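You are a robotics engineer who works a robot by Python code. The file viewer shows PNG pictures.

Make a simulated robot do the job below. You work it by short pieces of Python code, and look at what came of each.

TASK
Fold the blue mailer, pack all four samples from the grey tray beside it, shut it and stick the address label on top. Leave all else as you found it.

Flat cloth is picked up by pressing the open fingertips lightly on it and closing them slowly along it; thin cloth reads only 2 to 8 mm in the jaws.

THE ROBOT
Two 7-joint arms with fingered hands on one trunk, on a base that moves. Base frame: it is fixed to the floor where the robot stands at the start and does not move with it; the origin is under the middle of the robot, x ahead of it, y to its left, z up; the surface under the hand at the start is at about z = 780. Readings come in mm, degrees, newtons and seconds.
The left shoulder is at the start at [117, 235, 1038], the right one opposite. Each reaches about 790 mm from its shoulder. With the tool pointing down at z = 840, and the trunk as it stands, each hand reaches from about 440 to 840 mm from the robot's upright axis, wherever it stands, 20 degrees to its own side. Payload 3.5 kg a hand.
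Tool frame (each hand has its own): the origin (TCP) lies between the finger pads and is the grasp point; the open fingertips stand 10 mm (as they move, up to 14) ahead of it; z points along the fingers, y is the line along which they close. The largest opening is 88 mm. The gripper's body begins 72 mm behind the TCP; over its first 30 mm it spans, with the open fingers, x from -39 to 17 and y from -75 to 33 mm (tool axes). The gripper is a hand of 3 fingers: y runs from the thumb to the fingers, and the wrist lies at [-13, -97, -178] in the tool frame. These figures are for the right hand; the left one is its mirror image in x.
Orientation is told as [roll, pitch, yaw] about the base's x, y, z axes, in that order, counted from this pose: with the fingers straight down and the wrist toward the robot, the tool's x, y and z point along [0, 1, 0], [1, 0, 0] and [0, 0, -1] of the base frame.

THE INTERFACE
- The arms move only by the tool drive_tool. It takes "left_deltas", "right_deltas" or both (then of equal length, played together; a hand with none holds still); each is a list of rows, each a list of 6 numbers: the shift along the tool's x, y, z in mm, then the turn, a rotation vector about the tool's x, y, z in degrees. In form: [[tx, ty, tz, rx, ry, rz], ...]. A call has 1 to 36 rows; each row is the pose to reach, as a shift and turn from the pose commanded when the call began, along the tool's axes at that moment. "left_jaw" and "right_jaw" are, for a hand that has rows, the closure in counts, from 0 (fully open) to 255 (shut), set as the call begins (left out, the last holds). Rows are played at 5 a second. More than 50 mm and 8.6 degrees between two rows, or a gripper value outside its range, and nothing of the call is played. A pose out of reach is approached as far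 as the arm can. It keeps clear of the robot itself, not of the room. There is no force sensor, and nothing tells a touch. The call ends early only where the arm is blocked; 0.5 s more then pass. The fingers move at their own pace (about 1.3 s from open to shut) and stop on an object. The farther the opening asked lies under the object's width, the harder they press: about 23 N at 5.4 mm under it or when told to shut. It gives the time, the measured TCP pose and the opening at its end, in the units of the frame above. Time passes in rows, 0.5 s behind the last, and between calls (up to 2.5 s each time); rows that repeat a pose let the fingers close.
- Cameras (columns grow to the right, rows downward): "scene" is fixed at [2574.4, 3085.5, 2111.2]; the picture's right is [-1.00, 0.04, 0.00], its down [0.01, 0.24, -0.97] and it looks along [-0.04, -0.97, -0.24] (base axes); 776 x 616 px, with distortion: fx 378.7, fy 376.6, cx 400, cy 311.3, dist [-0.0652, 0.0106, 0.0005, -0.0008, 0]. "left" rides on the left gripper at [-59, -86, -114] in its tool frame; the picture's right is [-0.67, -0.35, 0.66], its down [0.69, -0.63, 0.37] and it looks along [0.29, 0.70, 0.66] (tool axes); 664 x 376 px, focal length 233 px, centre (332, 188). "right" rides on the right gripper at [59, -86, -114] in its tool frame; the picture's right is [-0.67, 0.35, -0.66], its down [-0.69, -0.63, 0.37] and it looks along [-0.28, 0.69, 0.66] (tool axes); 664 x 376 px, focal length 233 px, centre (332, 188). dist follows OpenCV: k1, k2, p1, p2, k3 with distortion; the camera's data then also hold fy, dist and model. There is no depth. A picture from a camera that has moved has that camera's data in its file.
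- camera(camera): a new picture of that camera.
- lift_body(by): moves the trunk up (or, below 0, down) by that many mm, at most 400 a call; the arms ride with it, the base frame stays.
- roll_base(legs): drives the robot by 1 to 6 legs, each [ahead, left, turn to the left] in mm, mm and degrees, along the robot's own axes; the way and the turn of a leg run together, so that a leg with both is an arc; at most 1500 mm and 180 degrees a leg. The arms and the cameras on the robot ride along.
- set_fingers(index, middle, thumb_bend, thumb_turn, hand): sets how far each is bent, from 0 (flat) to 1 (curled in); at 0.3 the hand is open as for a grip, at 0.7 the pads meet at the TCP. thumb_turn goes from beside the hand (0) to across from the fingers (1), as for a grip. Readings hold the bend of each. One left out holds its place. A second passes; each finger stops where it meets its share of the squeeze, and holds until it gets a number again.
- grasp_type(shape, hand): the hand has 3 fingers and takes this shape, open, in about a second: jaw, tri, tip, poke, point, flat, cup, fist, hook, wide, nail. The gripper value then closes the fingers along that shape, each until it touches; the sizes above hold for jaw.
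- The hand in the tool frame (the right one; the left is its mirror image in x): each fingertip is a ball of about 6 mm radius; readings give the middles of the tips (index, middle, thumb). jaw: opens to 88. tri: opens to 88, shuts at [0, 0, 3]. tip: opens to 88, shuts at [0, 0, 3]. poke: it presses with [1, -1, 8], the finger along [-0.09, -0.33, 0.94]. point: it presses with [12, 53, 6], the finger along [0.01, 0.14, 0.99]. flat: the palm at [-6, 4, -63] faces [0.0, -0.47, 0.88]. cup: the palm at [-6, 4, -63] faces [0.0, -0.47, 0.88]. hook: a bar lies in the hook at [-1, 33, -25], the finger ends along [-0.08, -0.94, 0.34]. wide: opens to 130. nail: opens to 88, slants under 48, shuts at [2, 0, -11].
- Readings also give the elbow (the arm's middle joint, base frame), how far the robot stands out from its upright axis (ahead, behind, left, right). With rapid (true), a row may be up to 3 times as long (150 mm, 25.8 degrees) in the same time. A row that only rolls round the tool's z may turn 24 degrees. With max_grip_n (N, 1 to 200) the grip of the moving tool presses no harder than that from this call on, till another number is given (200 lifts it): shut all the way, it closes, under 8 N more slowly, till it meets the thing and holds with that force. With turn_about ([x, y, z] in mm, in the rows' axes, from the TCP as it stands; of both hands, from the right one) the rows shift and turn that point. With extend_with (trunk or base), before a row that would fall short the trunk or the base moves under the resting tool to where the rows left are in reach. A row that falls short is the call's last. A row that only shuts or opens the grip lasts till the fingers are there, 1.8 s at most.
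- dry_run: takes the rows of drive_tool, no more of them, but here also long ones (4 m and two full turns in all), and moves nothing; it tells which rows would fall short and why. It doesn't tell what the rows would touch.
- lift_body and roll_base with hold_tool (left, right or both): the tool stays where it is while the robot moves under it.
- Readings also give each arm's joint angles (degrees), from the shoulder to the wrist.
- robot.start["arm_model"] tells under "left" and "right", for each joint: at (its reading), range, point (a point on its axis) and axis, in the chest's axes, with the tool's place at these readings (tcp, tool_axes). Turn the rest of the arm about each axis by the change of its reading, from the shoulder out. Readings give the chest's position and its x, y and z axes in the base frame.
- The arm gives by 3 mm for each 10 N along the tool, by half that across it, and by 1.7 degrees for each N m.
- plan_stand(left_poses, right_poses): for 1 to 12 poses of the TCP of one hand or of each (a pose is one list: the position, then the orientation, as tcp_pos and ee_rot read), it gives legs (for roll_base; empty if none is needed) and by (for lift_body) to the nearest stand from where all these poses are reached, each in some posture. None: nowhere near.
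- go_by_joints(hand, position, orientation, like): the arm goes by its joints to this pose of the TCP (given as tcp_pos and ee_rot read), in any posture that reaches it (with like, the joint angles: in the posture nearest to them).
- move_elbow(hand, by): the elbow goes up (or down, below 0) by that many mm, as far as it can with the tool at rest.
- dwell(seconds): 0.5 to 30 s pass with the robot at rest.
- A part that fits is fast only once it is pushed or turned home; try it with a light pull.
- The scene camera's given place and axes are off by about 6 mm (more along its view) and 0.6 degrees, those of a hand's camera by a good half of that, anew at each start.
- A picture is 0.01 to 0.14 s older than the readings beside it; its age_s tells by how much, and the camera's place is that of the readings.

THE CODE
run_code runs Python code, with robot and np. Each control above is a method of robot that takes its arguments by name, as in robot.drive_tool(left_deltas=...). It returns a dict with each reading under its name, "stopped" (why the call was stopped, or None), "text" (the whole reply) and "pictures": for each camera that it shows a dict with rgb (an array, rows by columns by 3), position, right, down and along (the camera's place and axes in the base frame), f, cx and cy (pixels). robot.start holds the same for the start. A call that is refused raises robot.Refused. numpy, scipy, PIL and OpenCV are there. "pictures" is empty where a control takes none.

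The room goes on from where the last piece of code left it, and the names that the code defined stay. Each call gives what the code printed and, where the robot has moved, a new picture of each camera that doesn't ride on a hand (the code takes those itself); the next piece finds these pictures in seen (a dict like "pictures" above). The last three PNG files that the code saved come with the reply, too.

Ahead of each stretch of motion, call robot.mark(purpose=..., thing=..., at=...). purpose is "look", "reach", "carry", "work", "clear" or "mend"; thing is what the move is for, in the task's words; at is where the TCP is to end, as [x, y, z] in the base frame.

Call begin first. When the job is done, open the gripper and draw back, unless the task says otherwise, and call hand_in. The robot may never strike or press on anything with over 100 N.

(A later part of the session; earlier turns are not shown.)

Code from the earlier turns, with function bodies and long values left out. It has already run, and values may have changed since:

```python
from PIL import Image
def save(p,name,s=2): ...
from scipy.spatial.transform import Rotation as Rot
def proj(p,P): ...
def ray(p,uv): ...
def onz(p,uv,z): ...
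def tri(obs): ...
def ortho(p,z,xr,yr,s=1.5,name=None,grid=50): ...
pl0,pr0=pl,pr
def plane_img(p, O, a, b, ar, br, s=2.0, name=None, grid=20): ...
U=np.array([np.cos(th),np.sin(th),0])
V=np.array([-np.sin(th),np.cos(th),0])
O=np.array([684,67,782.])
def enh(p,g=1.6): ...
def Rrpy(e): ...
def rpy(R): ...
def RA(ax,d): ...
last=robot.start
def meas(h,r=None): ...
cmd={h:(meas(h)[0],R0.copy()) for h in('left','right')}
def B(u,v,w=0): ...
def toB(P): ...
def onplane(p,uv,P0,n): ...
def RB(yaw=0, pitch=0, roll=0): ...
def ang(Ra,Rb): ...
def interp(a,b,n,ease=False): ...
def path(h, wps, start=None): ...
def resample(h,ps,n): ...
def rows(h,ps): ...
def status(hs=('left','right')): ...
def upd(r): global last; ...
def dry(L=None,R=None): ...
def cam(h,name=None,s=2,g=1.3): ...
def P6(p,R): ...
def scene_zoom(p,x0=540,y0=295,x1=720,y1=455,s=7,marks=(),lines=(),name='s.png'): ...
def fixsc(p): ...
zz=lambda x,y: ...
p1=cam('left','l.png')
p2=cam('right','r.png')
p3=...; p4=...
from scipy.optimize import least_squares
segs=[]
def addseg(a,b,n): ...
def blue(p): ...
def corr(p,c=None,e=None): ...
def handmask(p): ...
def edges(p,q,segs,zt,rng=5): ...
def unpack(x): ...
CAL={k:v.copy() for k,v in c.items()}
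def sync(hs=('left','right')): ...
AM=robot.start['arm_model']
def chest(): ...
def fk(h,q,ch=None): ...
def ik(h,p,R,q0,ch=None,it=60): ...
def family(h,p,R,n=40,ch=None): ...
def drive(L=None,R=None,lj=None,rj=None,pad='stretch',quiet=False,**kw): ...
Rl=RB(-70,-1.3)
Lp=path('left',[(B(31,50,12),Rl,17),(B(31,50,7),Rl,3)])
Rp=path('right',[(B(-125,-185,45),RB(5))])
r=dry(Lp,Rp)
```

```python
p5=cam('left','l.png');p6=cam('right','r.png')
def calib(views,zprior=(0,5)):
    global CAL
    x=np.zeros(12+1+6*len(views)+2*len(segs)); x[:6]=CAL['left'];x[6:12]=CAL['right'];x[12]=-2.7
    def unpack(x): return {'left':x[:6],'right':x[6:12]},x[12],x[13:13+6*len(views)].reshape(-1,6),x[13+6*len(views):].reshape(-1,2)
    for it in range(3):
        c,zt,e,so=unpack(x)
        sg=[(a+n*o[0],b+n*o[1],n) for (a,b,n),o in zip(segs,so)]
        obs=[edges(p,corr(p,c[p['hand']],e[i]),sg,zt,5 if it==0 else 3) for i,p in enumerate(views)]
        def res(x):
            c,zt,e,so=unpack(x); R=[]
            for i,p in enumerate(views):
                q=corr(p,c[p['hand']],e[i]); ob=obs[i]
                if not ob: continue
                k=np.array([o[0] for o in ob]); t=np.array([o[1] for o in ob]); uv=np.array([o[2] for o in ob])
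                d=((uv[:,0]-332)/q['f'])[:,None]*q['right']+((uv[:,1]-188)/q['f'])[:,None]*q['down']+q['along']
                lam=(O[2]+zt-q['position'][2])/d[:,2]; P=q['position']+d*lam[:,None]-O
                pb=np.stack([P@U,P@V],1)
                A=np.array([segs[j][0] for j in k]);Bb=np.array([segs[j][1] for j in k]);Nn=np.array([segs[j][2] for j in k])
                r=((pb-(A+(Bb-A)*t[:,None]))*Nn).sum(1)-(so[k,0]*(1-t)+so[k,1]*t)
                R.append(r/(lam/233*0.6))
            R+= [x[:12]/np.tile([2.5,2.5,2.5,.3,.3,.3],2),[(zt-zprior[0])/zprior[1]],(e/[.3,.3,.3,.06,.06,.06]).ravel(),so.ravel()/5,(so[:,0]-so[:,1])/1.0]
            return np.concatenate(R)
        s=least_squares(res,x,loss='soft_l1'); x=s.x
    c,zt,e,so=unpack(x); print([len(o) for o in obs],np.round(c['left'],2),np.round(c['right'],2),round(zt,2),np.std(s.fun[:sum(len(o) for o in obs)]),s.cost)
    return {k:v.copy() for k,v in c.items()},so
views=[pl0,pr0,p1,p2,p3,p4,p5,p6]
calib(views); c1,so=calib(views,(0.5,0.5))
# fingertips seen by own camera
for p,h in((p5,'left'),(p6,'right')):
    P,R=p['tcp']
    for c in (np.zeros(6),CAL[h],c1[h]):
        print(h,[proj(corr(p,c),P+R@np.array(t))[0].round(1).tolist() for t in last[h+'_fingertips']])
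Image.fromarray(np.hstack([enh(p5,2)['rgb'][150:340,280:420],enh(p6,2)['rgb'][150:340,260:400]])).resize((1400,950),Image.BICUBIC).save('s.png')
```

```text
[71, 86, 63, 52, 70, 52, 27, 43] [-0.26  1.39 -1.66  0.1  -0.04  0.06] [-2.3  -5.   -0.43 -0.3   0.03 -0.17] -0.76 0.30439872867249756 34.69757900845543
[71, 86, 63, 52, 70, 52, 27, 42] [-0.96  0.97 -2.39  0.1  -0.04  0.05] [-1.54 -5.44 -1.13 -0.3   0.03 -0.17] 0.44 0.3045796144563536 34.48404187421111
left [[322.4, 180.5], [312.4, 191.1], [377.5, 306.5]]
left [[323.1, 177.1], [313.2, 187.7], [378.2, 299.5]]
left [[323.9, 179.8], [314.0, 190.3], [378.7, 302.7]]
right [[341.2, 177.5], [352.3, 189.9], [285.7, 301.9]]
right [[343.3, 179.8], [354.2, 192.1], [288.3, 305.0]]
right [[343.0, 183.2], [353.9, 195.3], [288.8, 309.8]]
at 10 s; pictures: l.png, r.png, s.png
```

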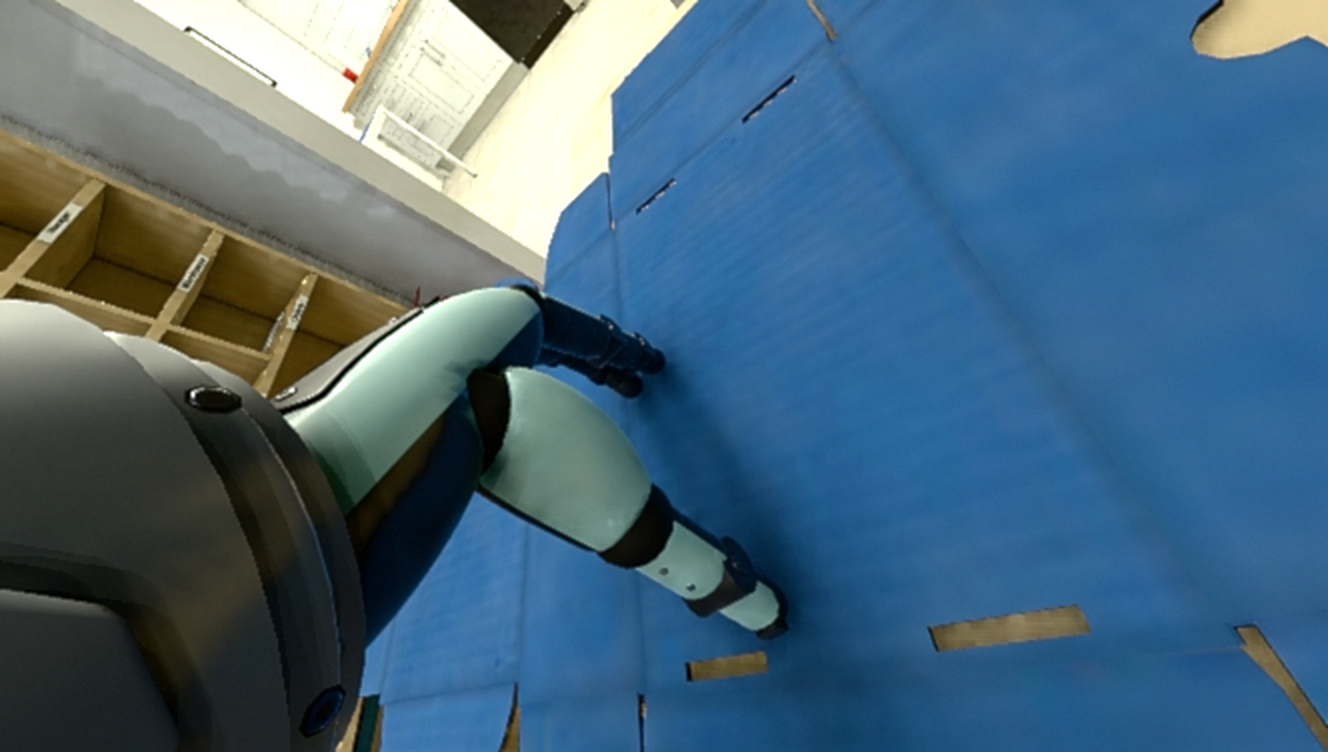

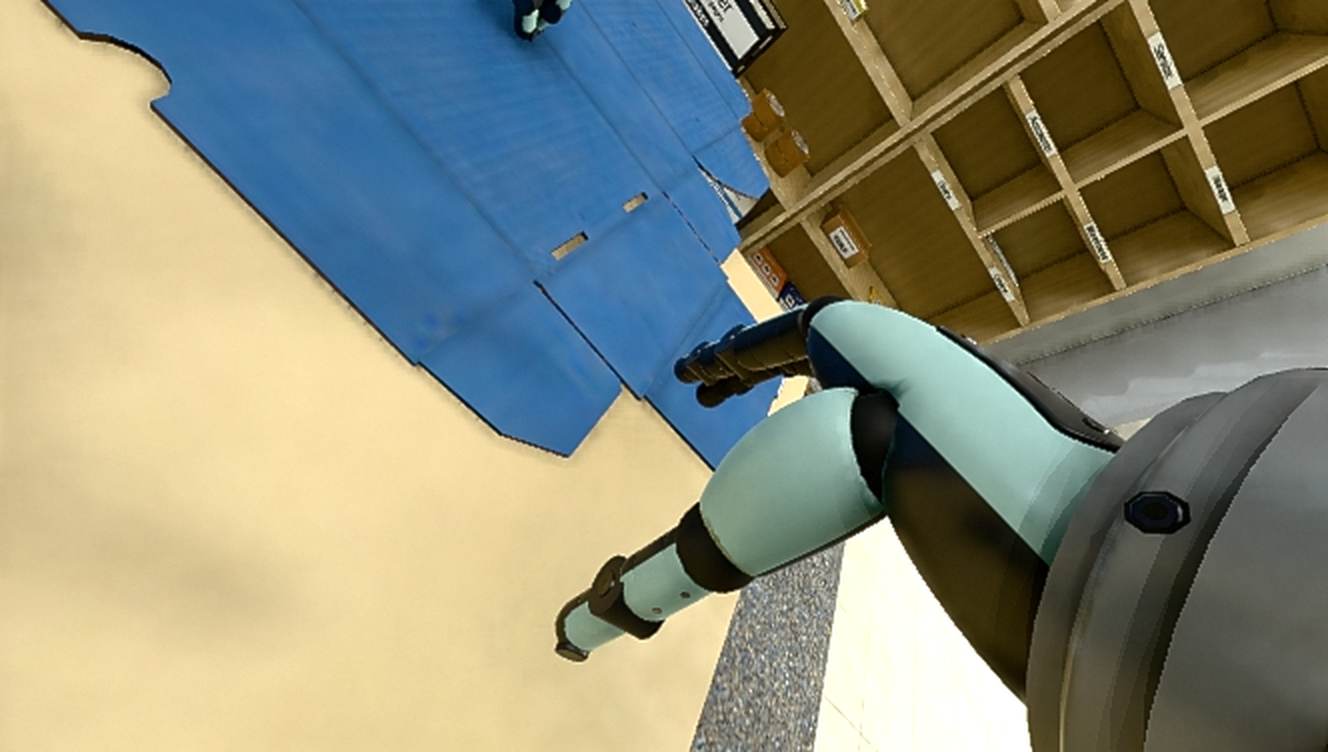

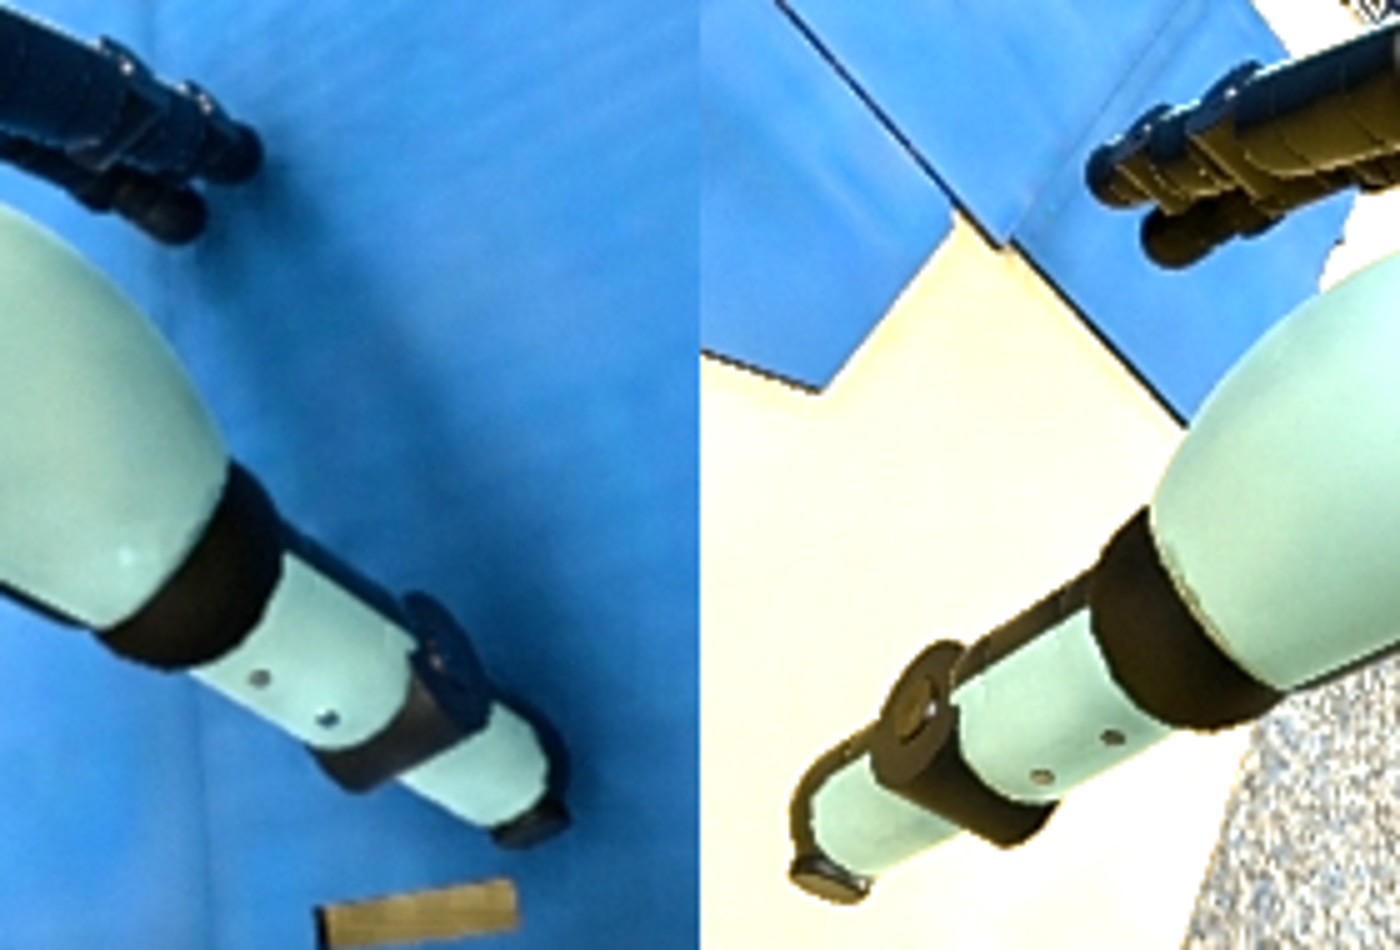

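```python
CAL=c1
def predict(h,ps,q0=None,every=1):
    q=np.array(q0 if q0 is not None else last[h+'_joint angles'],float); out=[]
    for i,(p,R) in enumerate(ps):
        q,e,pts=ik(h,p,R,q); out.append((q,e,pts))
        if (i+1)%every==0 or i==len(ps)-1 or e>1: print(i,q.round(),'e',round(e,1),'elb',pts[3].round(),'wr',pts[5].round())
    return out
Rl=RB(-70,1.5)
Lp=path('left',[(B(31,49,7),Rl,17),(B(31,-76,7),Rl,16)])
o=predict('left',Lp,every=4)
r=dry(Lp)
if 'short' not in r['text'] and min(a[2][3][2] for a in o)>915:
    robot.mark(purpose='carry',thing='blue mailer',at=B(31,-76,9).tolist())
    drive(L=Lp); print(last['left_bend'],last['left_fingertips'])
    p7=cam('left','l.png');p8=cam('right','r.png')
```

```text
3 [114.  48. -66.  62. 137. -82. -19.] e 0.2 elb [468. 322. 922.] wr [706. 167. 964.]
7 [117.  41. -68.  60. 133. -78. -14.] e 0.2 elb [477. 285. 925.] wr [697. 105. 964.]
8 [118.  39. -68.  60. 132. -77. -13.] e 0.2 elb [479. 274. 926.] wr [695.  89. 964.]
every row is in reach
left fingertips at the last pose, as now bent (base frame): [[709.0, -63.0, 789.0], [723.0, -61.0, 788.0], [693.0, 35.0, 787.0]]
{"left joints allow a turn about the tool's z of": [30.0, -140.0]}
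t 12.5
left B [ 30.8 -78.7   9. ] err(B) [-0.2 -2.7  2. ] aerr [ 0.1 -0.3 -0.1] w 87.8 tips [[43.3, -126.2, 8.2], [55.6, -122.7, 7.4], [13.4, -30.8, 6.5]] q [117.0, 40.0, -66.0, 62.0, 131.0, -78.0, -11.0] elb [475.0, 276.0, 922.0]
[0.3, 0.3, 0.29, 0.97] [[-4.5, 48.9, 2.1], [8.3, 49.8, 2.9], [-0.1, -51.0, 1.2]]
at 13 s; pictures: scene, l.png, r.png
```

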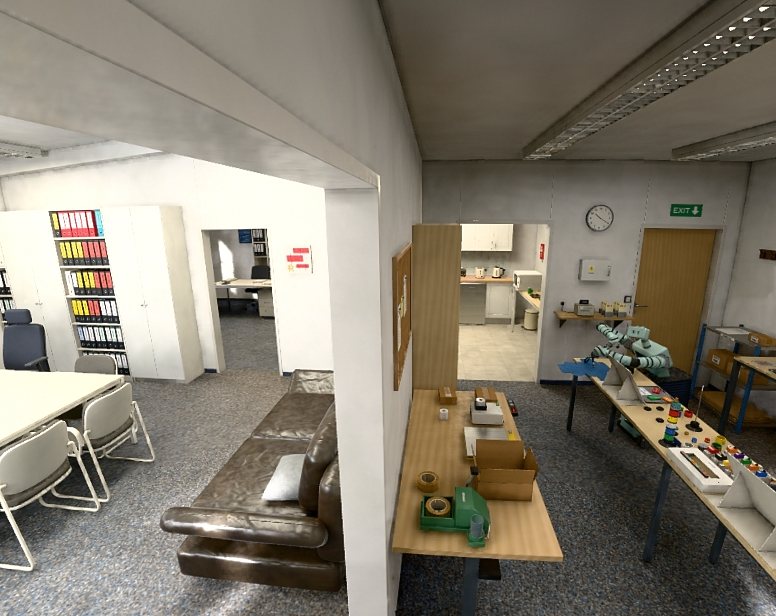

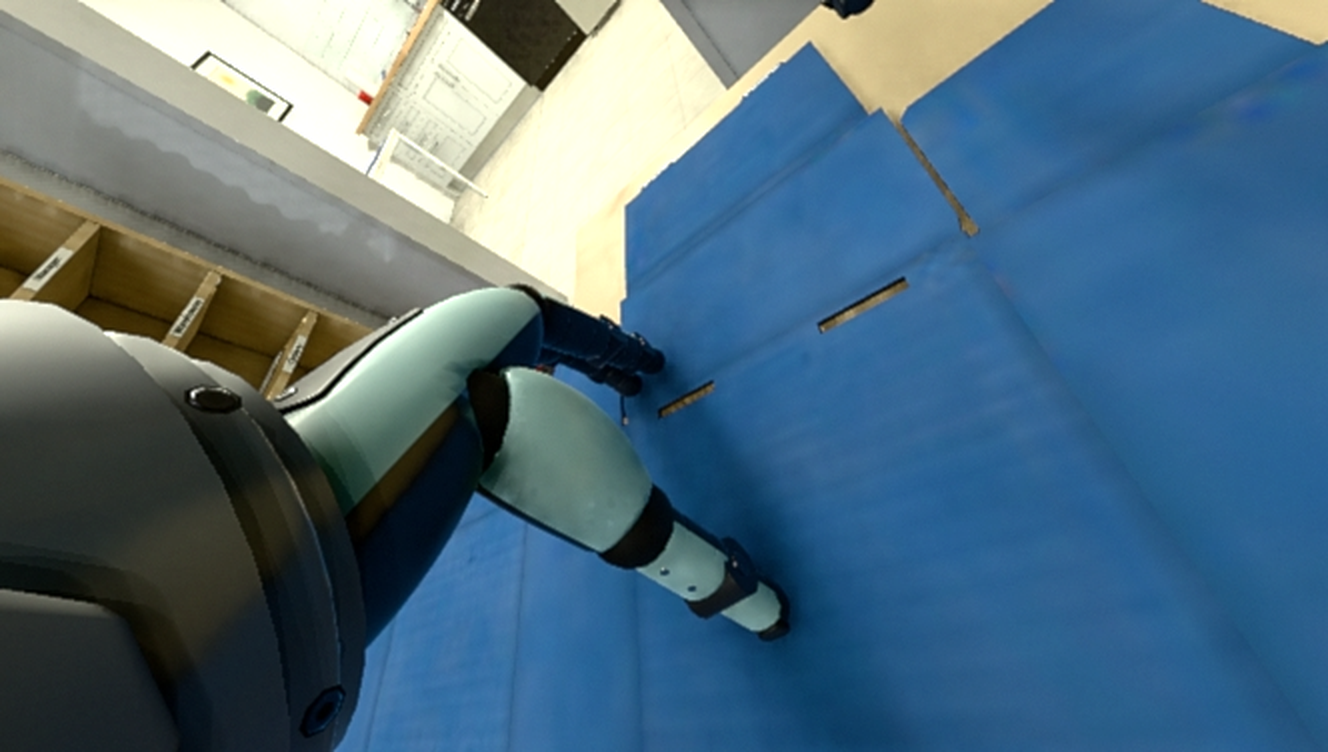

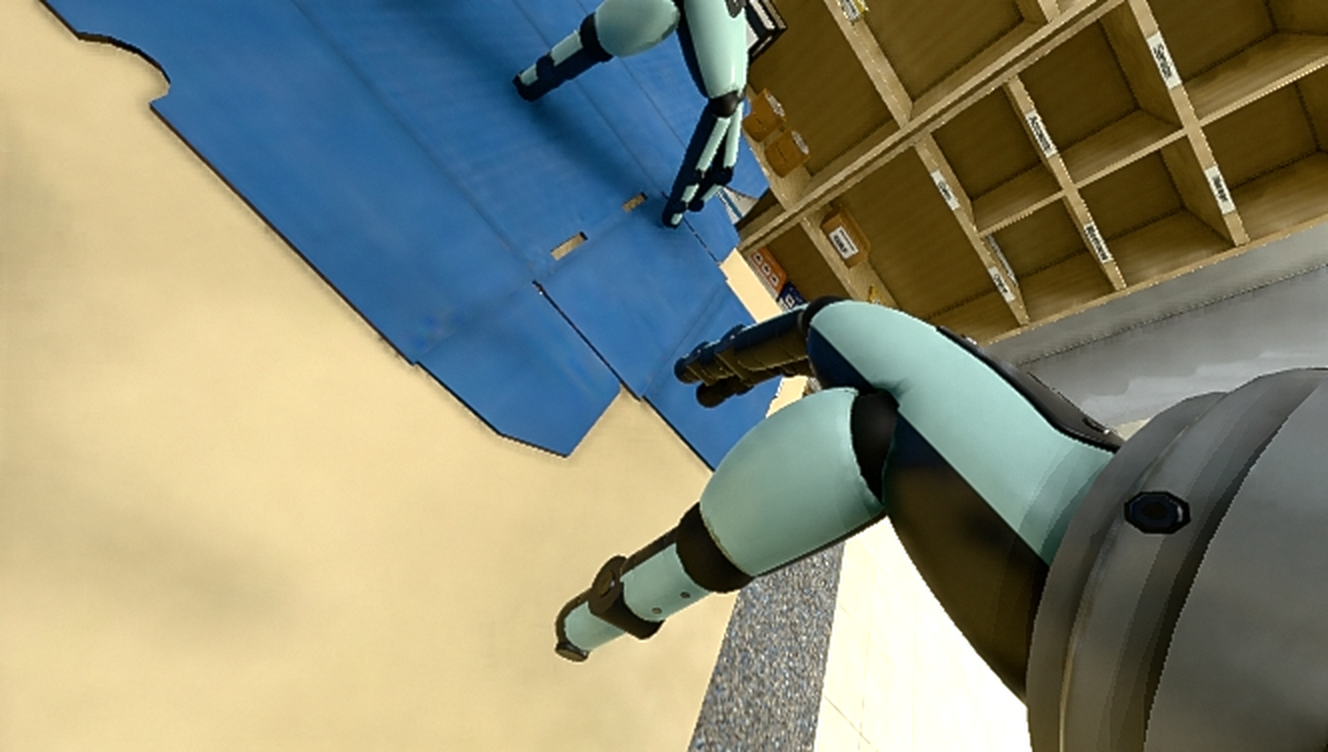

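```python
robot.mark(purpose='reach',thing='blue mailer',at=B(-120,-95,35).tolist())
r=robot.grasp_type(shape='nail',hand='right'); upd(r); print(last['right_fingertips'],last['right_bend'],last['right_grip_width'])
Lp=path('left',[(B(31,-60,18),Rl,20),(B(31,40,18),Rl,35),(B(31,52,13),Rl,15)])
Rp=path('right',[(B(-128,-100,35),RB(15,10))])
drive(L=Lp,R=Rp,rj=140)
print(last['right_fingertips'],last['right_bend'],last['right_grip_width'])
p7=cam('left','l.png');p8=cam('right','r.png')
```

```text
[[0.5, 49.3, 1.6], [-6.7, -3.6, -37.8], [0.1, -50.3, 1.4]] [0.3, 0.92, 0.33, 0.97] 87.6
{"left joints allow a turn about the tool's z of": [30.0, -170.0], "right joints allow a turn about the tool's z of": [310.0, -60.0]}
t 15.2
left B [31.9 49.8 12.4] err(B) [ 0.9 -2.2 -0.6] aerr [ 0.1 -0.3 -0.1] w 85.6 tips [[44.3, 2.3, 11.6], [56.8, 5.3, 10.5], [15.0, 96.1, 10.0]] q [113.0, 53.0, -62.0, 62.0, 139.0, -87.0, -20.0] elb [458.0, 347.0, 922.0]
right B [-127.2 -101.6   33.4] err(B) [ 0.8 -1.6 -1.6] aerr [ 0.  -0.1  0.2] w 39.8 tips [[-104.9, -94.2, 49.4], [-135.0, -110.5, 70.6], [-154.5, -109.2, 39.9]] q [141.0, 55.0, -88.0, 128.0, -147.0, 99.0, -108.0] elb [431.0, -324.0, 1036.0]
[[1.3, 25.9, -11.6], [-6.5, -3.2, -38.4], [-0.2, -26.8, -11.4]] [0.6, 0.93, 0.39, 1.0] 39.8
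at 15 s; pictures: scene, l.png, r.png
```

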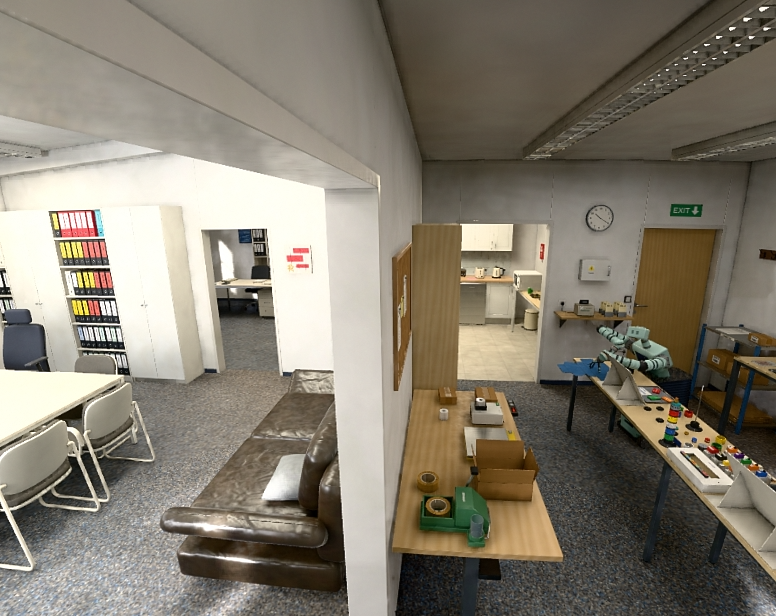

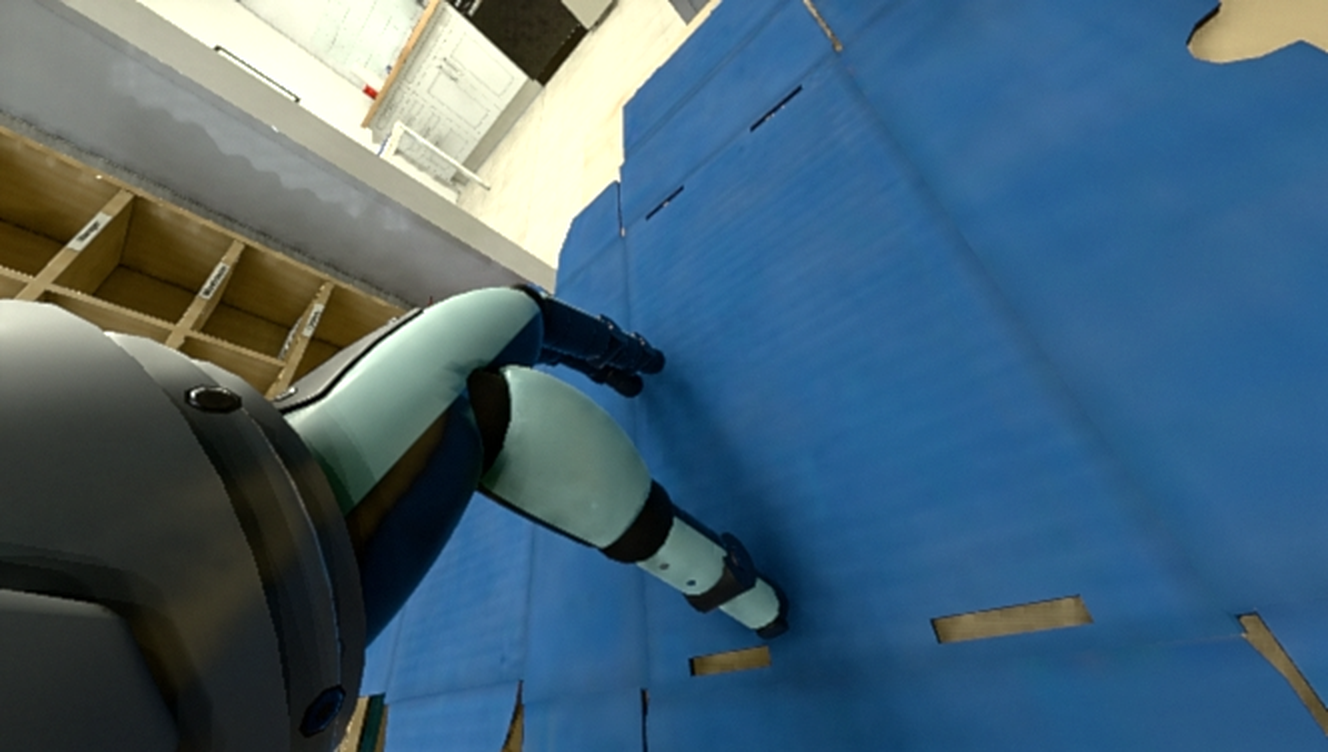

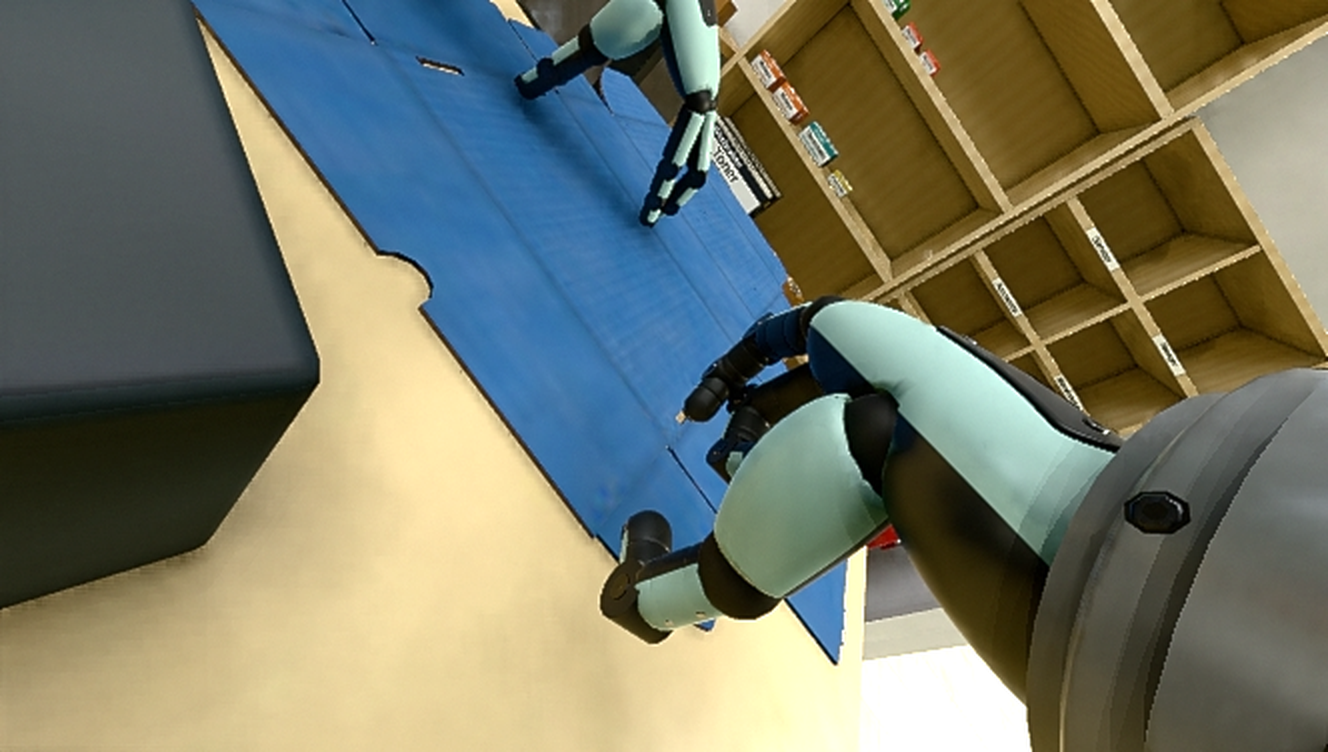

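```python
sync()
def toolpt(p,uv,x=0):
    q=corr(p); P,R=p['tcp']; X=onplane(q,uv,P+R[:,0]*x,R[:,0]); return (R.T@(X-P)).round(1)
print('nail40: IP',toolpt(p8,(309,296),6),'tip',toolpt(p8,(324,266)),'MCP',toolpt(p8,(368,287)))
print('jaw: IP',toolpt(p6,(304,291),6),'tip',toolpt(p6,(287,318)),'nail',toolpt(p6,(285,327)),'MCP',toolpt(p6,(358,270)))
Image.fromarray(enh(p8,2)['rgb'][150:340,280:440]).resize((1120,1330),Image.BICUBIC).save('s.png')
# left hand as seen by right camera, in left tool coords on plane x=0
def otherpt(p,uv,h,x=0):
    q=corr(p); P,R=meas(h); X=onplane(q,uv,P+R[:,0]*x,R[:,0]); return (R.T@(X-P)).round(1)
for uv in ((262,43),(272,36),(298,21),(325,108),(330,98),(335,88),(350,51)): print(uv,otherpt(p8,uv,'left',-3))
```

```text
nail40: IP [  6.  -45.2 -17.4] tip [ -0.  -23.5  -9.3] MCP [  0.  -39.5 -47.1]
jaw: IP [  6.  -44.6 -15. ] tip [  0.  -54.4  -0.4] nail [  0.  -58.6  -2.5] MCP [  0.  -32.8 -40.4]
(262, 43) [ -3.  -52.3   1.8]
(272, 36) [ -3.  -47.7 -12.7]
(298, 21) [ -3.  -34.9 -45. ]
(325, 108) [-3.  49.4  1.2]
(330, 98) [ -3.   45.  -12.9]
(335, 88) [ -3.   40.8 -26.2]
(350, 51) [ -3.   24.6 -66.3]
at 15 s; pictures: s.png
```

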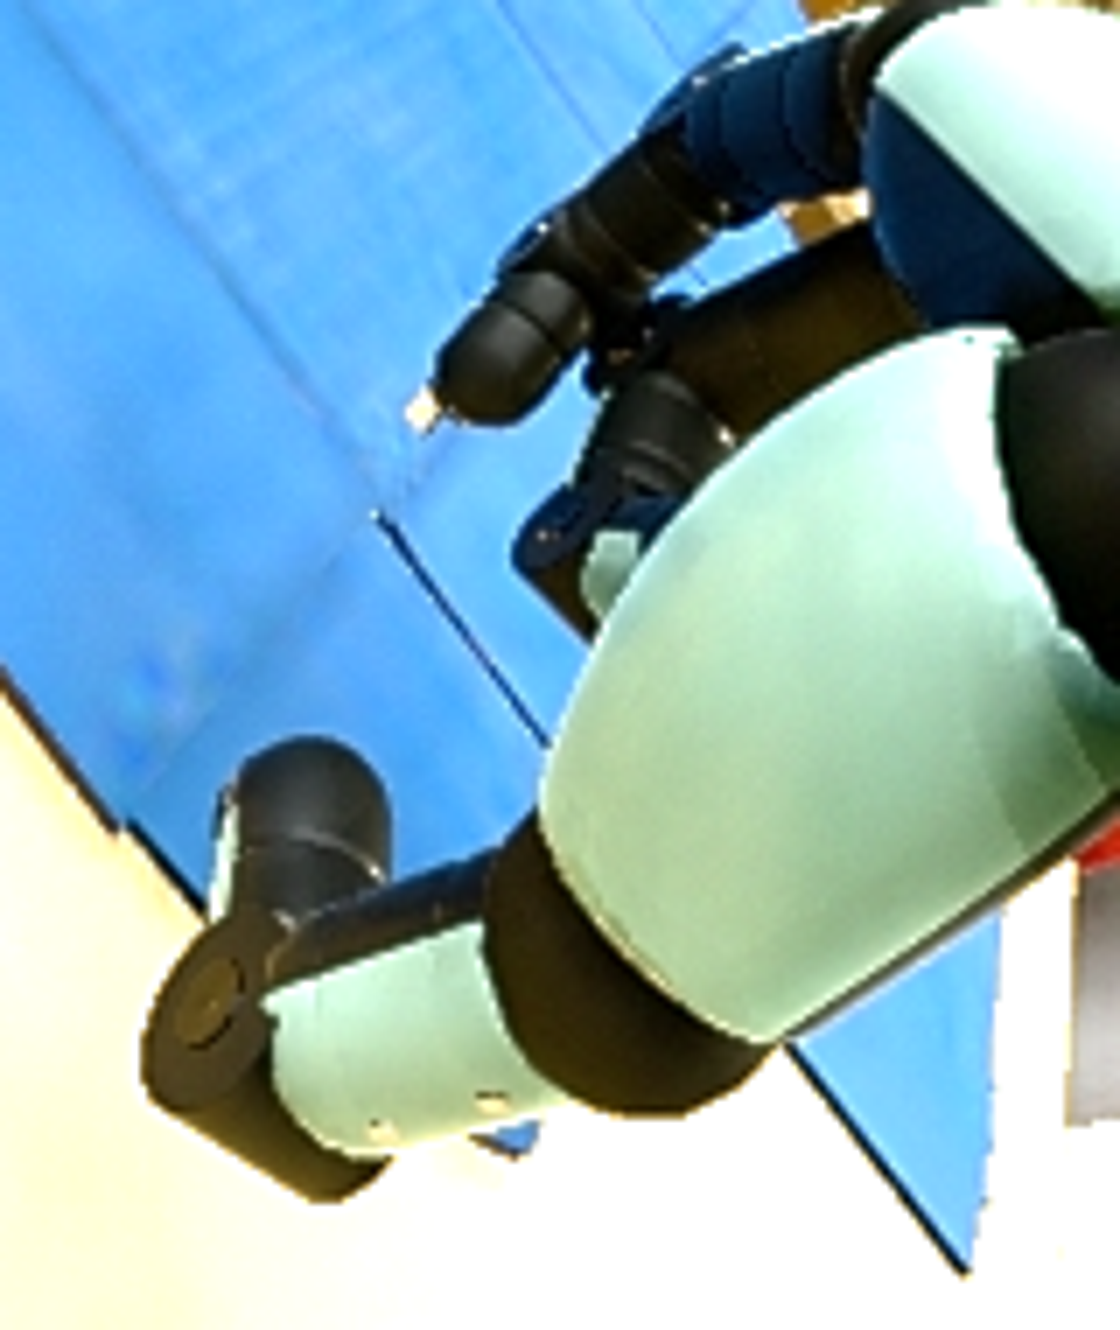

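```python
def tip(h,i): return np.array(last[h+'_fingertips'][i],float)
def at(P,R,t): return np.array(P)-R@t
tt=tip('right',2); Rr=RB(5,4)
Lp=path('left',[(B(32,50,9),Rl,2),(B(32,50,6),Rl,1.5)])
Rp=path('right',[(at(B(-152,-95,12),Rr,tt),Rr,15),(at(B(-152,-95,5),Rr,tt),Rr,2.5)])
robot.mark(purpose='reach',thing='blue mailer',at=Rp[-1][0].tolist())
drive(L=Lp,R=Rp)
print(last['right_fingertips'],last['right_bend'])
p8=cam('right','r.png')
```

```text
{"left joints allow a turn about the tool's z of": [30.0, -170.0], "right joints allow a turn about the tool's z of": [310.0, -70.0]}
t 17.1
left B [29.6 49.9 10.1] err(B) [-2.4 -0.1  4.1] aerr [-0.3  0.1 -0. ] w 87.9 tips [[42.1, 2.4, 9.6], [55.7, 6.0, 8.6], [13.2, 98.0, 6.7]] q [112.0, 53.0, -62.0, 62.0, 139.0, -86.0, -20.0] elb [459.0, 349.0, 916.0]
right B [-125.2  -90.5   -1.7] err(B) [-0.6  1.9  2.8] aerr [-0.1  0.  -0.1] w 39.8 tips [[-100.4, -87.1, 11.7], [-130.5, -97.4, 36.4], [-152.6, -93.0, 7.8]] q [138.0, 47.0, -91.0, 122.0, -145.0, 104.0, -103.0] elb [450.0, -287.0, 1026.0]
[[1.3, 25.9, -11.6], [-6.5, -3.2, -38.4], [-0.2, -26.8, -11.4]] [0.6, 0.93, 0.39, 1.0]
at 17 s; pictures: scene, r.png
```

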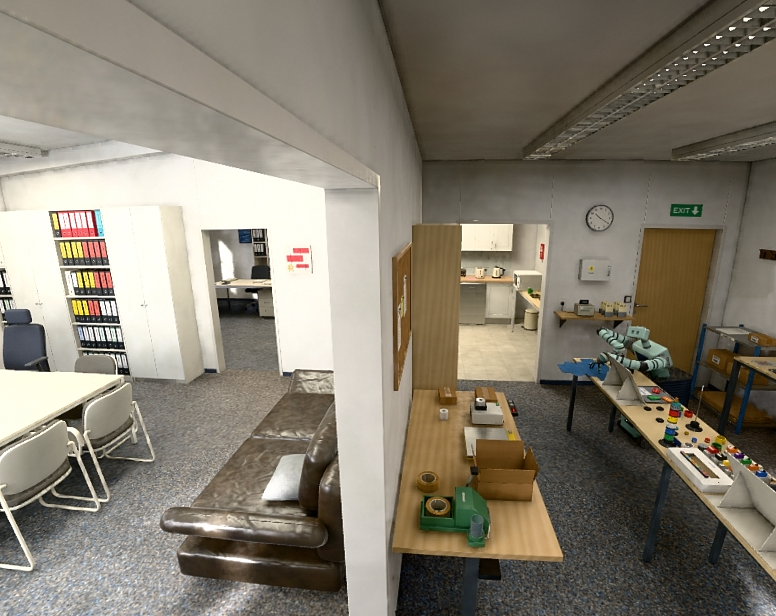

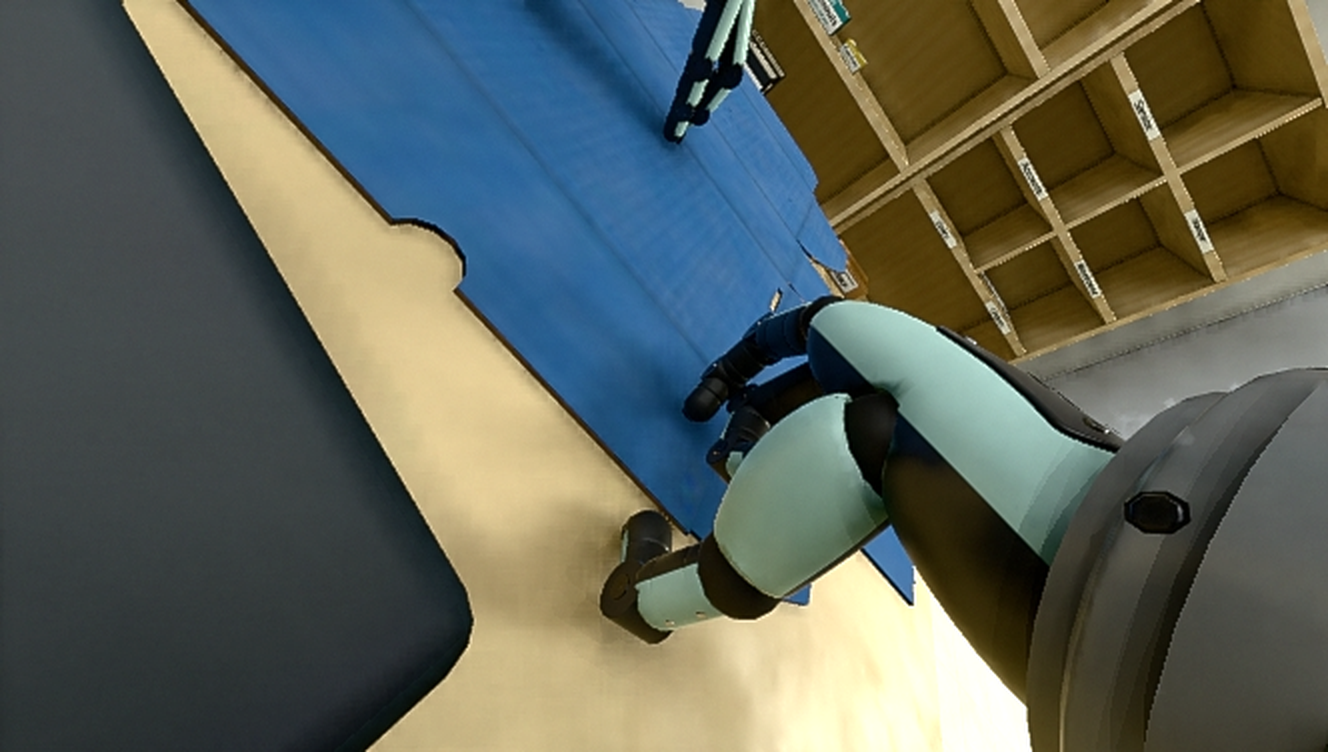

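```python
Rl=RB(-70,0.3)
Lp=path('left',[(B(32,50,4.5),Rl,0.7)])
Rp=path('right',[(at(B(-150,-95,1),Rr,tt),Rr,1.5)])
drive(L=Lp,R=Rp)
print(last['right_fingertips'],last['right_bend'],last['chest position'])
p8=cam('right','r.png')
```

```text
{"left joints allow a turn about the tool's z of": [30.0, -170.0], "right joints allow a turn about the tool's z of": [310.0, -70.0]}
t 18.1
left B [30.4 51.2  8.8] err(B) [-1.6  1.2  4.3] aerr [-1.2 -0.3  0.2] w 86.1 tips [[43.0, 3.7, 8.0], [56.3, 6.7, 6.6], [13.0, 98.3, 6.1]] q [112.0, 53.0, -62.0, 62.0, 139.0, -87.0, -20.0] elb [457.0, 350.0, 920.0]
right B [-123.1  -90.3   -5.4] err(B) [-0.5  2.1  3.1] aerr [-0.  -0.1 -0.3] w 39.7 tips [[-98.3, -87.0, 8.0], [-128.5, -97.3, 32.7], [-150.6, -92.8, 4.1]] q [138.0, 47.0, -91.0, 121.0, -146.0, 104.0, -102.0] elb [450.0, -288.0, 1021.0]
[[1.3, 25.9, -11.6], [-6.5, -3.2, -38.4], [-0.2, -26.8, -11.4]] [0.6, 0.93, 0.4, 1.0] [119.1, 1.1, 903.7]
at 18 s; pictures: scene, r.png
```

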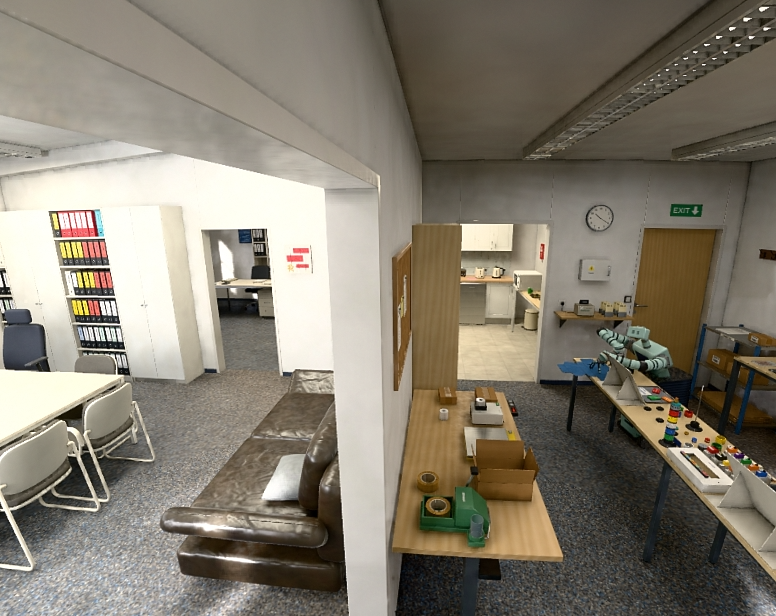

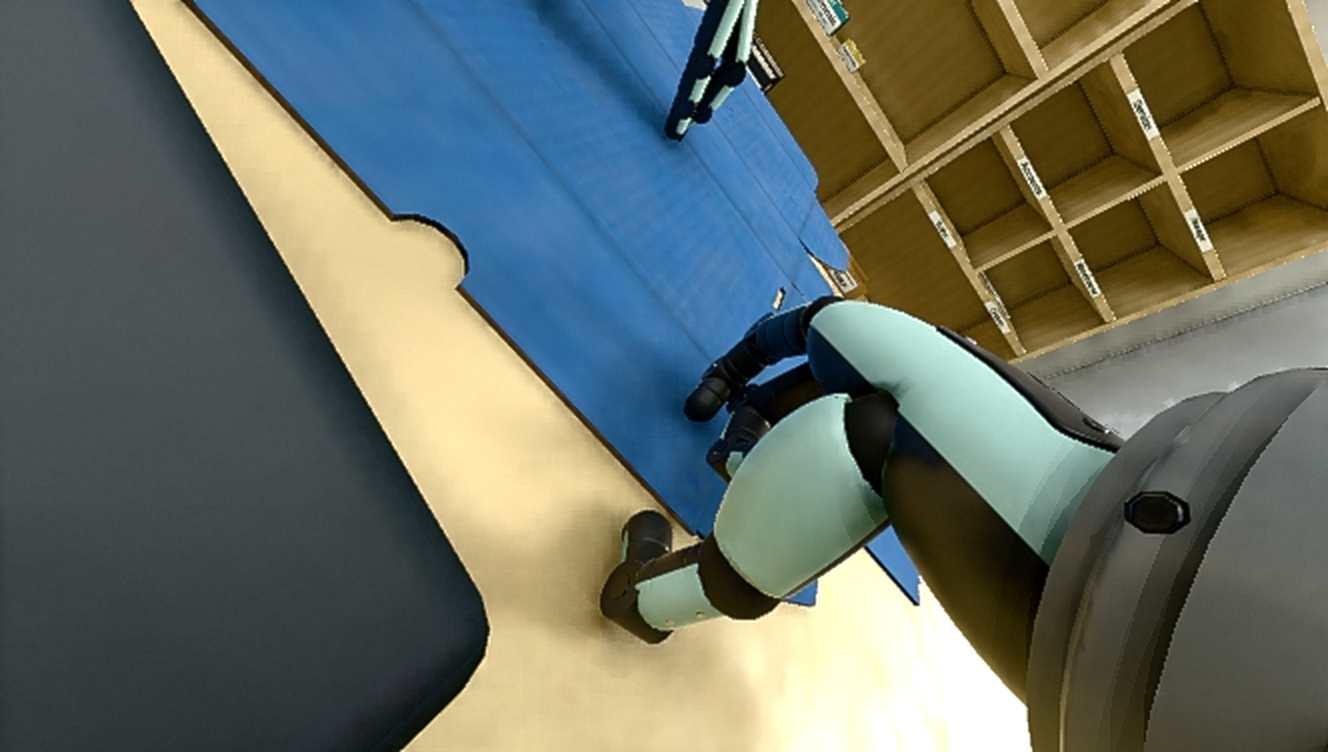

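```python
Rp=path('right',[(at(B(-147,-95,-0.7),Rr,tt),Rr,2),(at(B(-139,-95,-0.7),Rr,tt),Rr,2)])
robot.mark(purpose='work',thing='blue mailer',at=Rp[-1][0].tolist())
drive(R=Rp)
print(last['right_fingertips'],last['right_bend'],last['chest position']); status(['left'])
p8=cam('right','r.png'); p7=cam('left','l.png')
Image.fromarray(enh(p8,2)['rgb'][190:330,270:410]).resize((1120,1120),Image.BICUBIC).save('s.png')
```

```text
{"right joints allow a turn about the tool's z of": [310.0, -60.0]}
t 19.8
right B [-113.3  -90.    -4.4] err(B) [-1.7  2.4  5.8] aerr [-0.2 -0.1 -0. ] w 40.3 tips [[-87.5, -87.6, 8.5], [-118.6, -96.9, 33.7], [-141.4, -91.4, 4.3]] q [137.0, 48.0, -91.0, 119.0, -145.0, 102.0, -104.0] elb [454.0, -295.0, 1021.0]
[[0.2, 26.7, -11.0], [-6.5, -3.2, -38.4], [1.1, -27.4, -10.7]] [0.59, 0.93, 0.39, 1.0] [118.8, 1.3, 903.6]
left B [30.1 51.2  8.8] err(B) [-1.9  1.2  4.3] aerr [-1.2 -0.2  0.1] w 80.2 tips [[42.7, 3.7, 8.0], [56.0, 6.6, 6.6], [12.4, 96.5, 6.6]] q [112.0, 53.0, -62.0, 62.0, 139.0, -87.0, -20.0] elb [457.0, 350.0, 920.0]
at 21 s; pictures: scene, r.png, l.png, s.png
```

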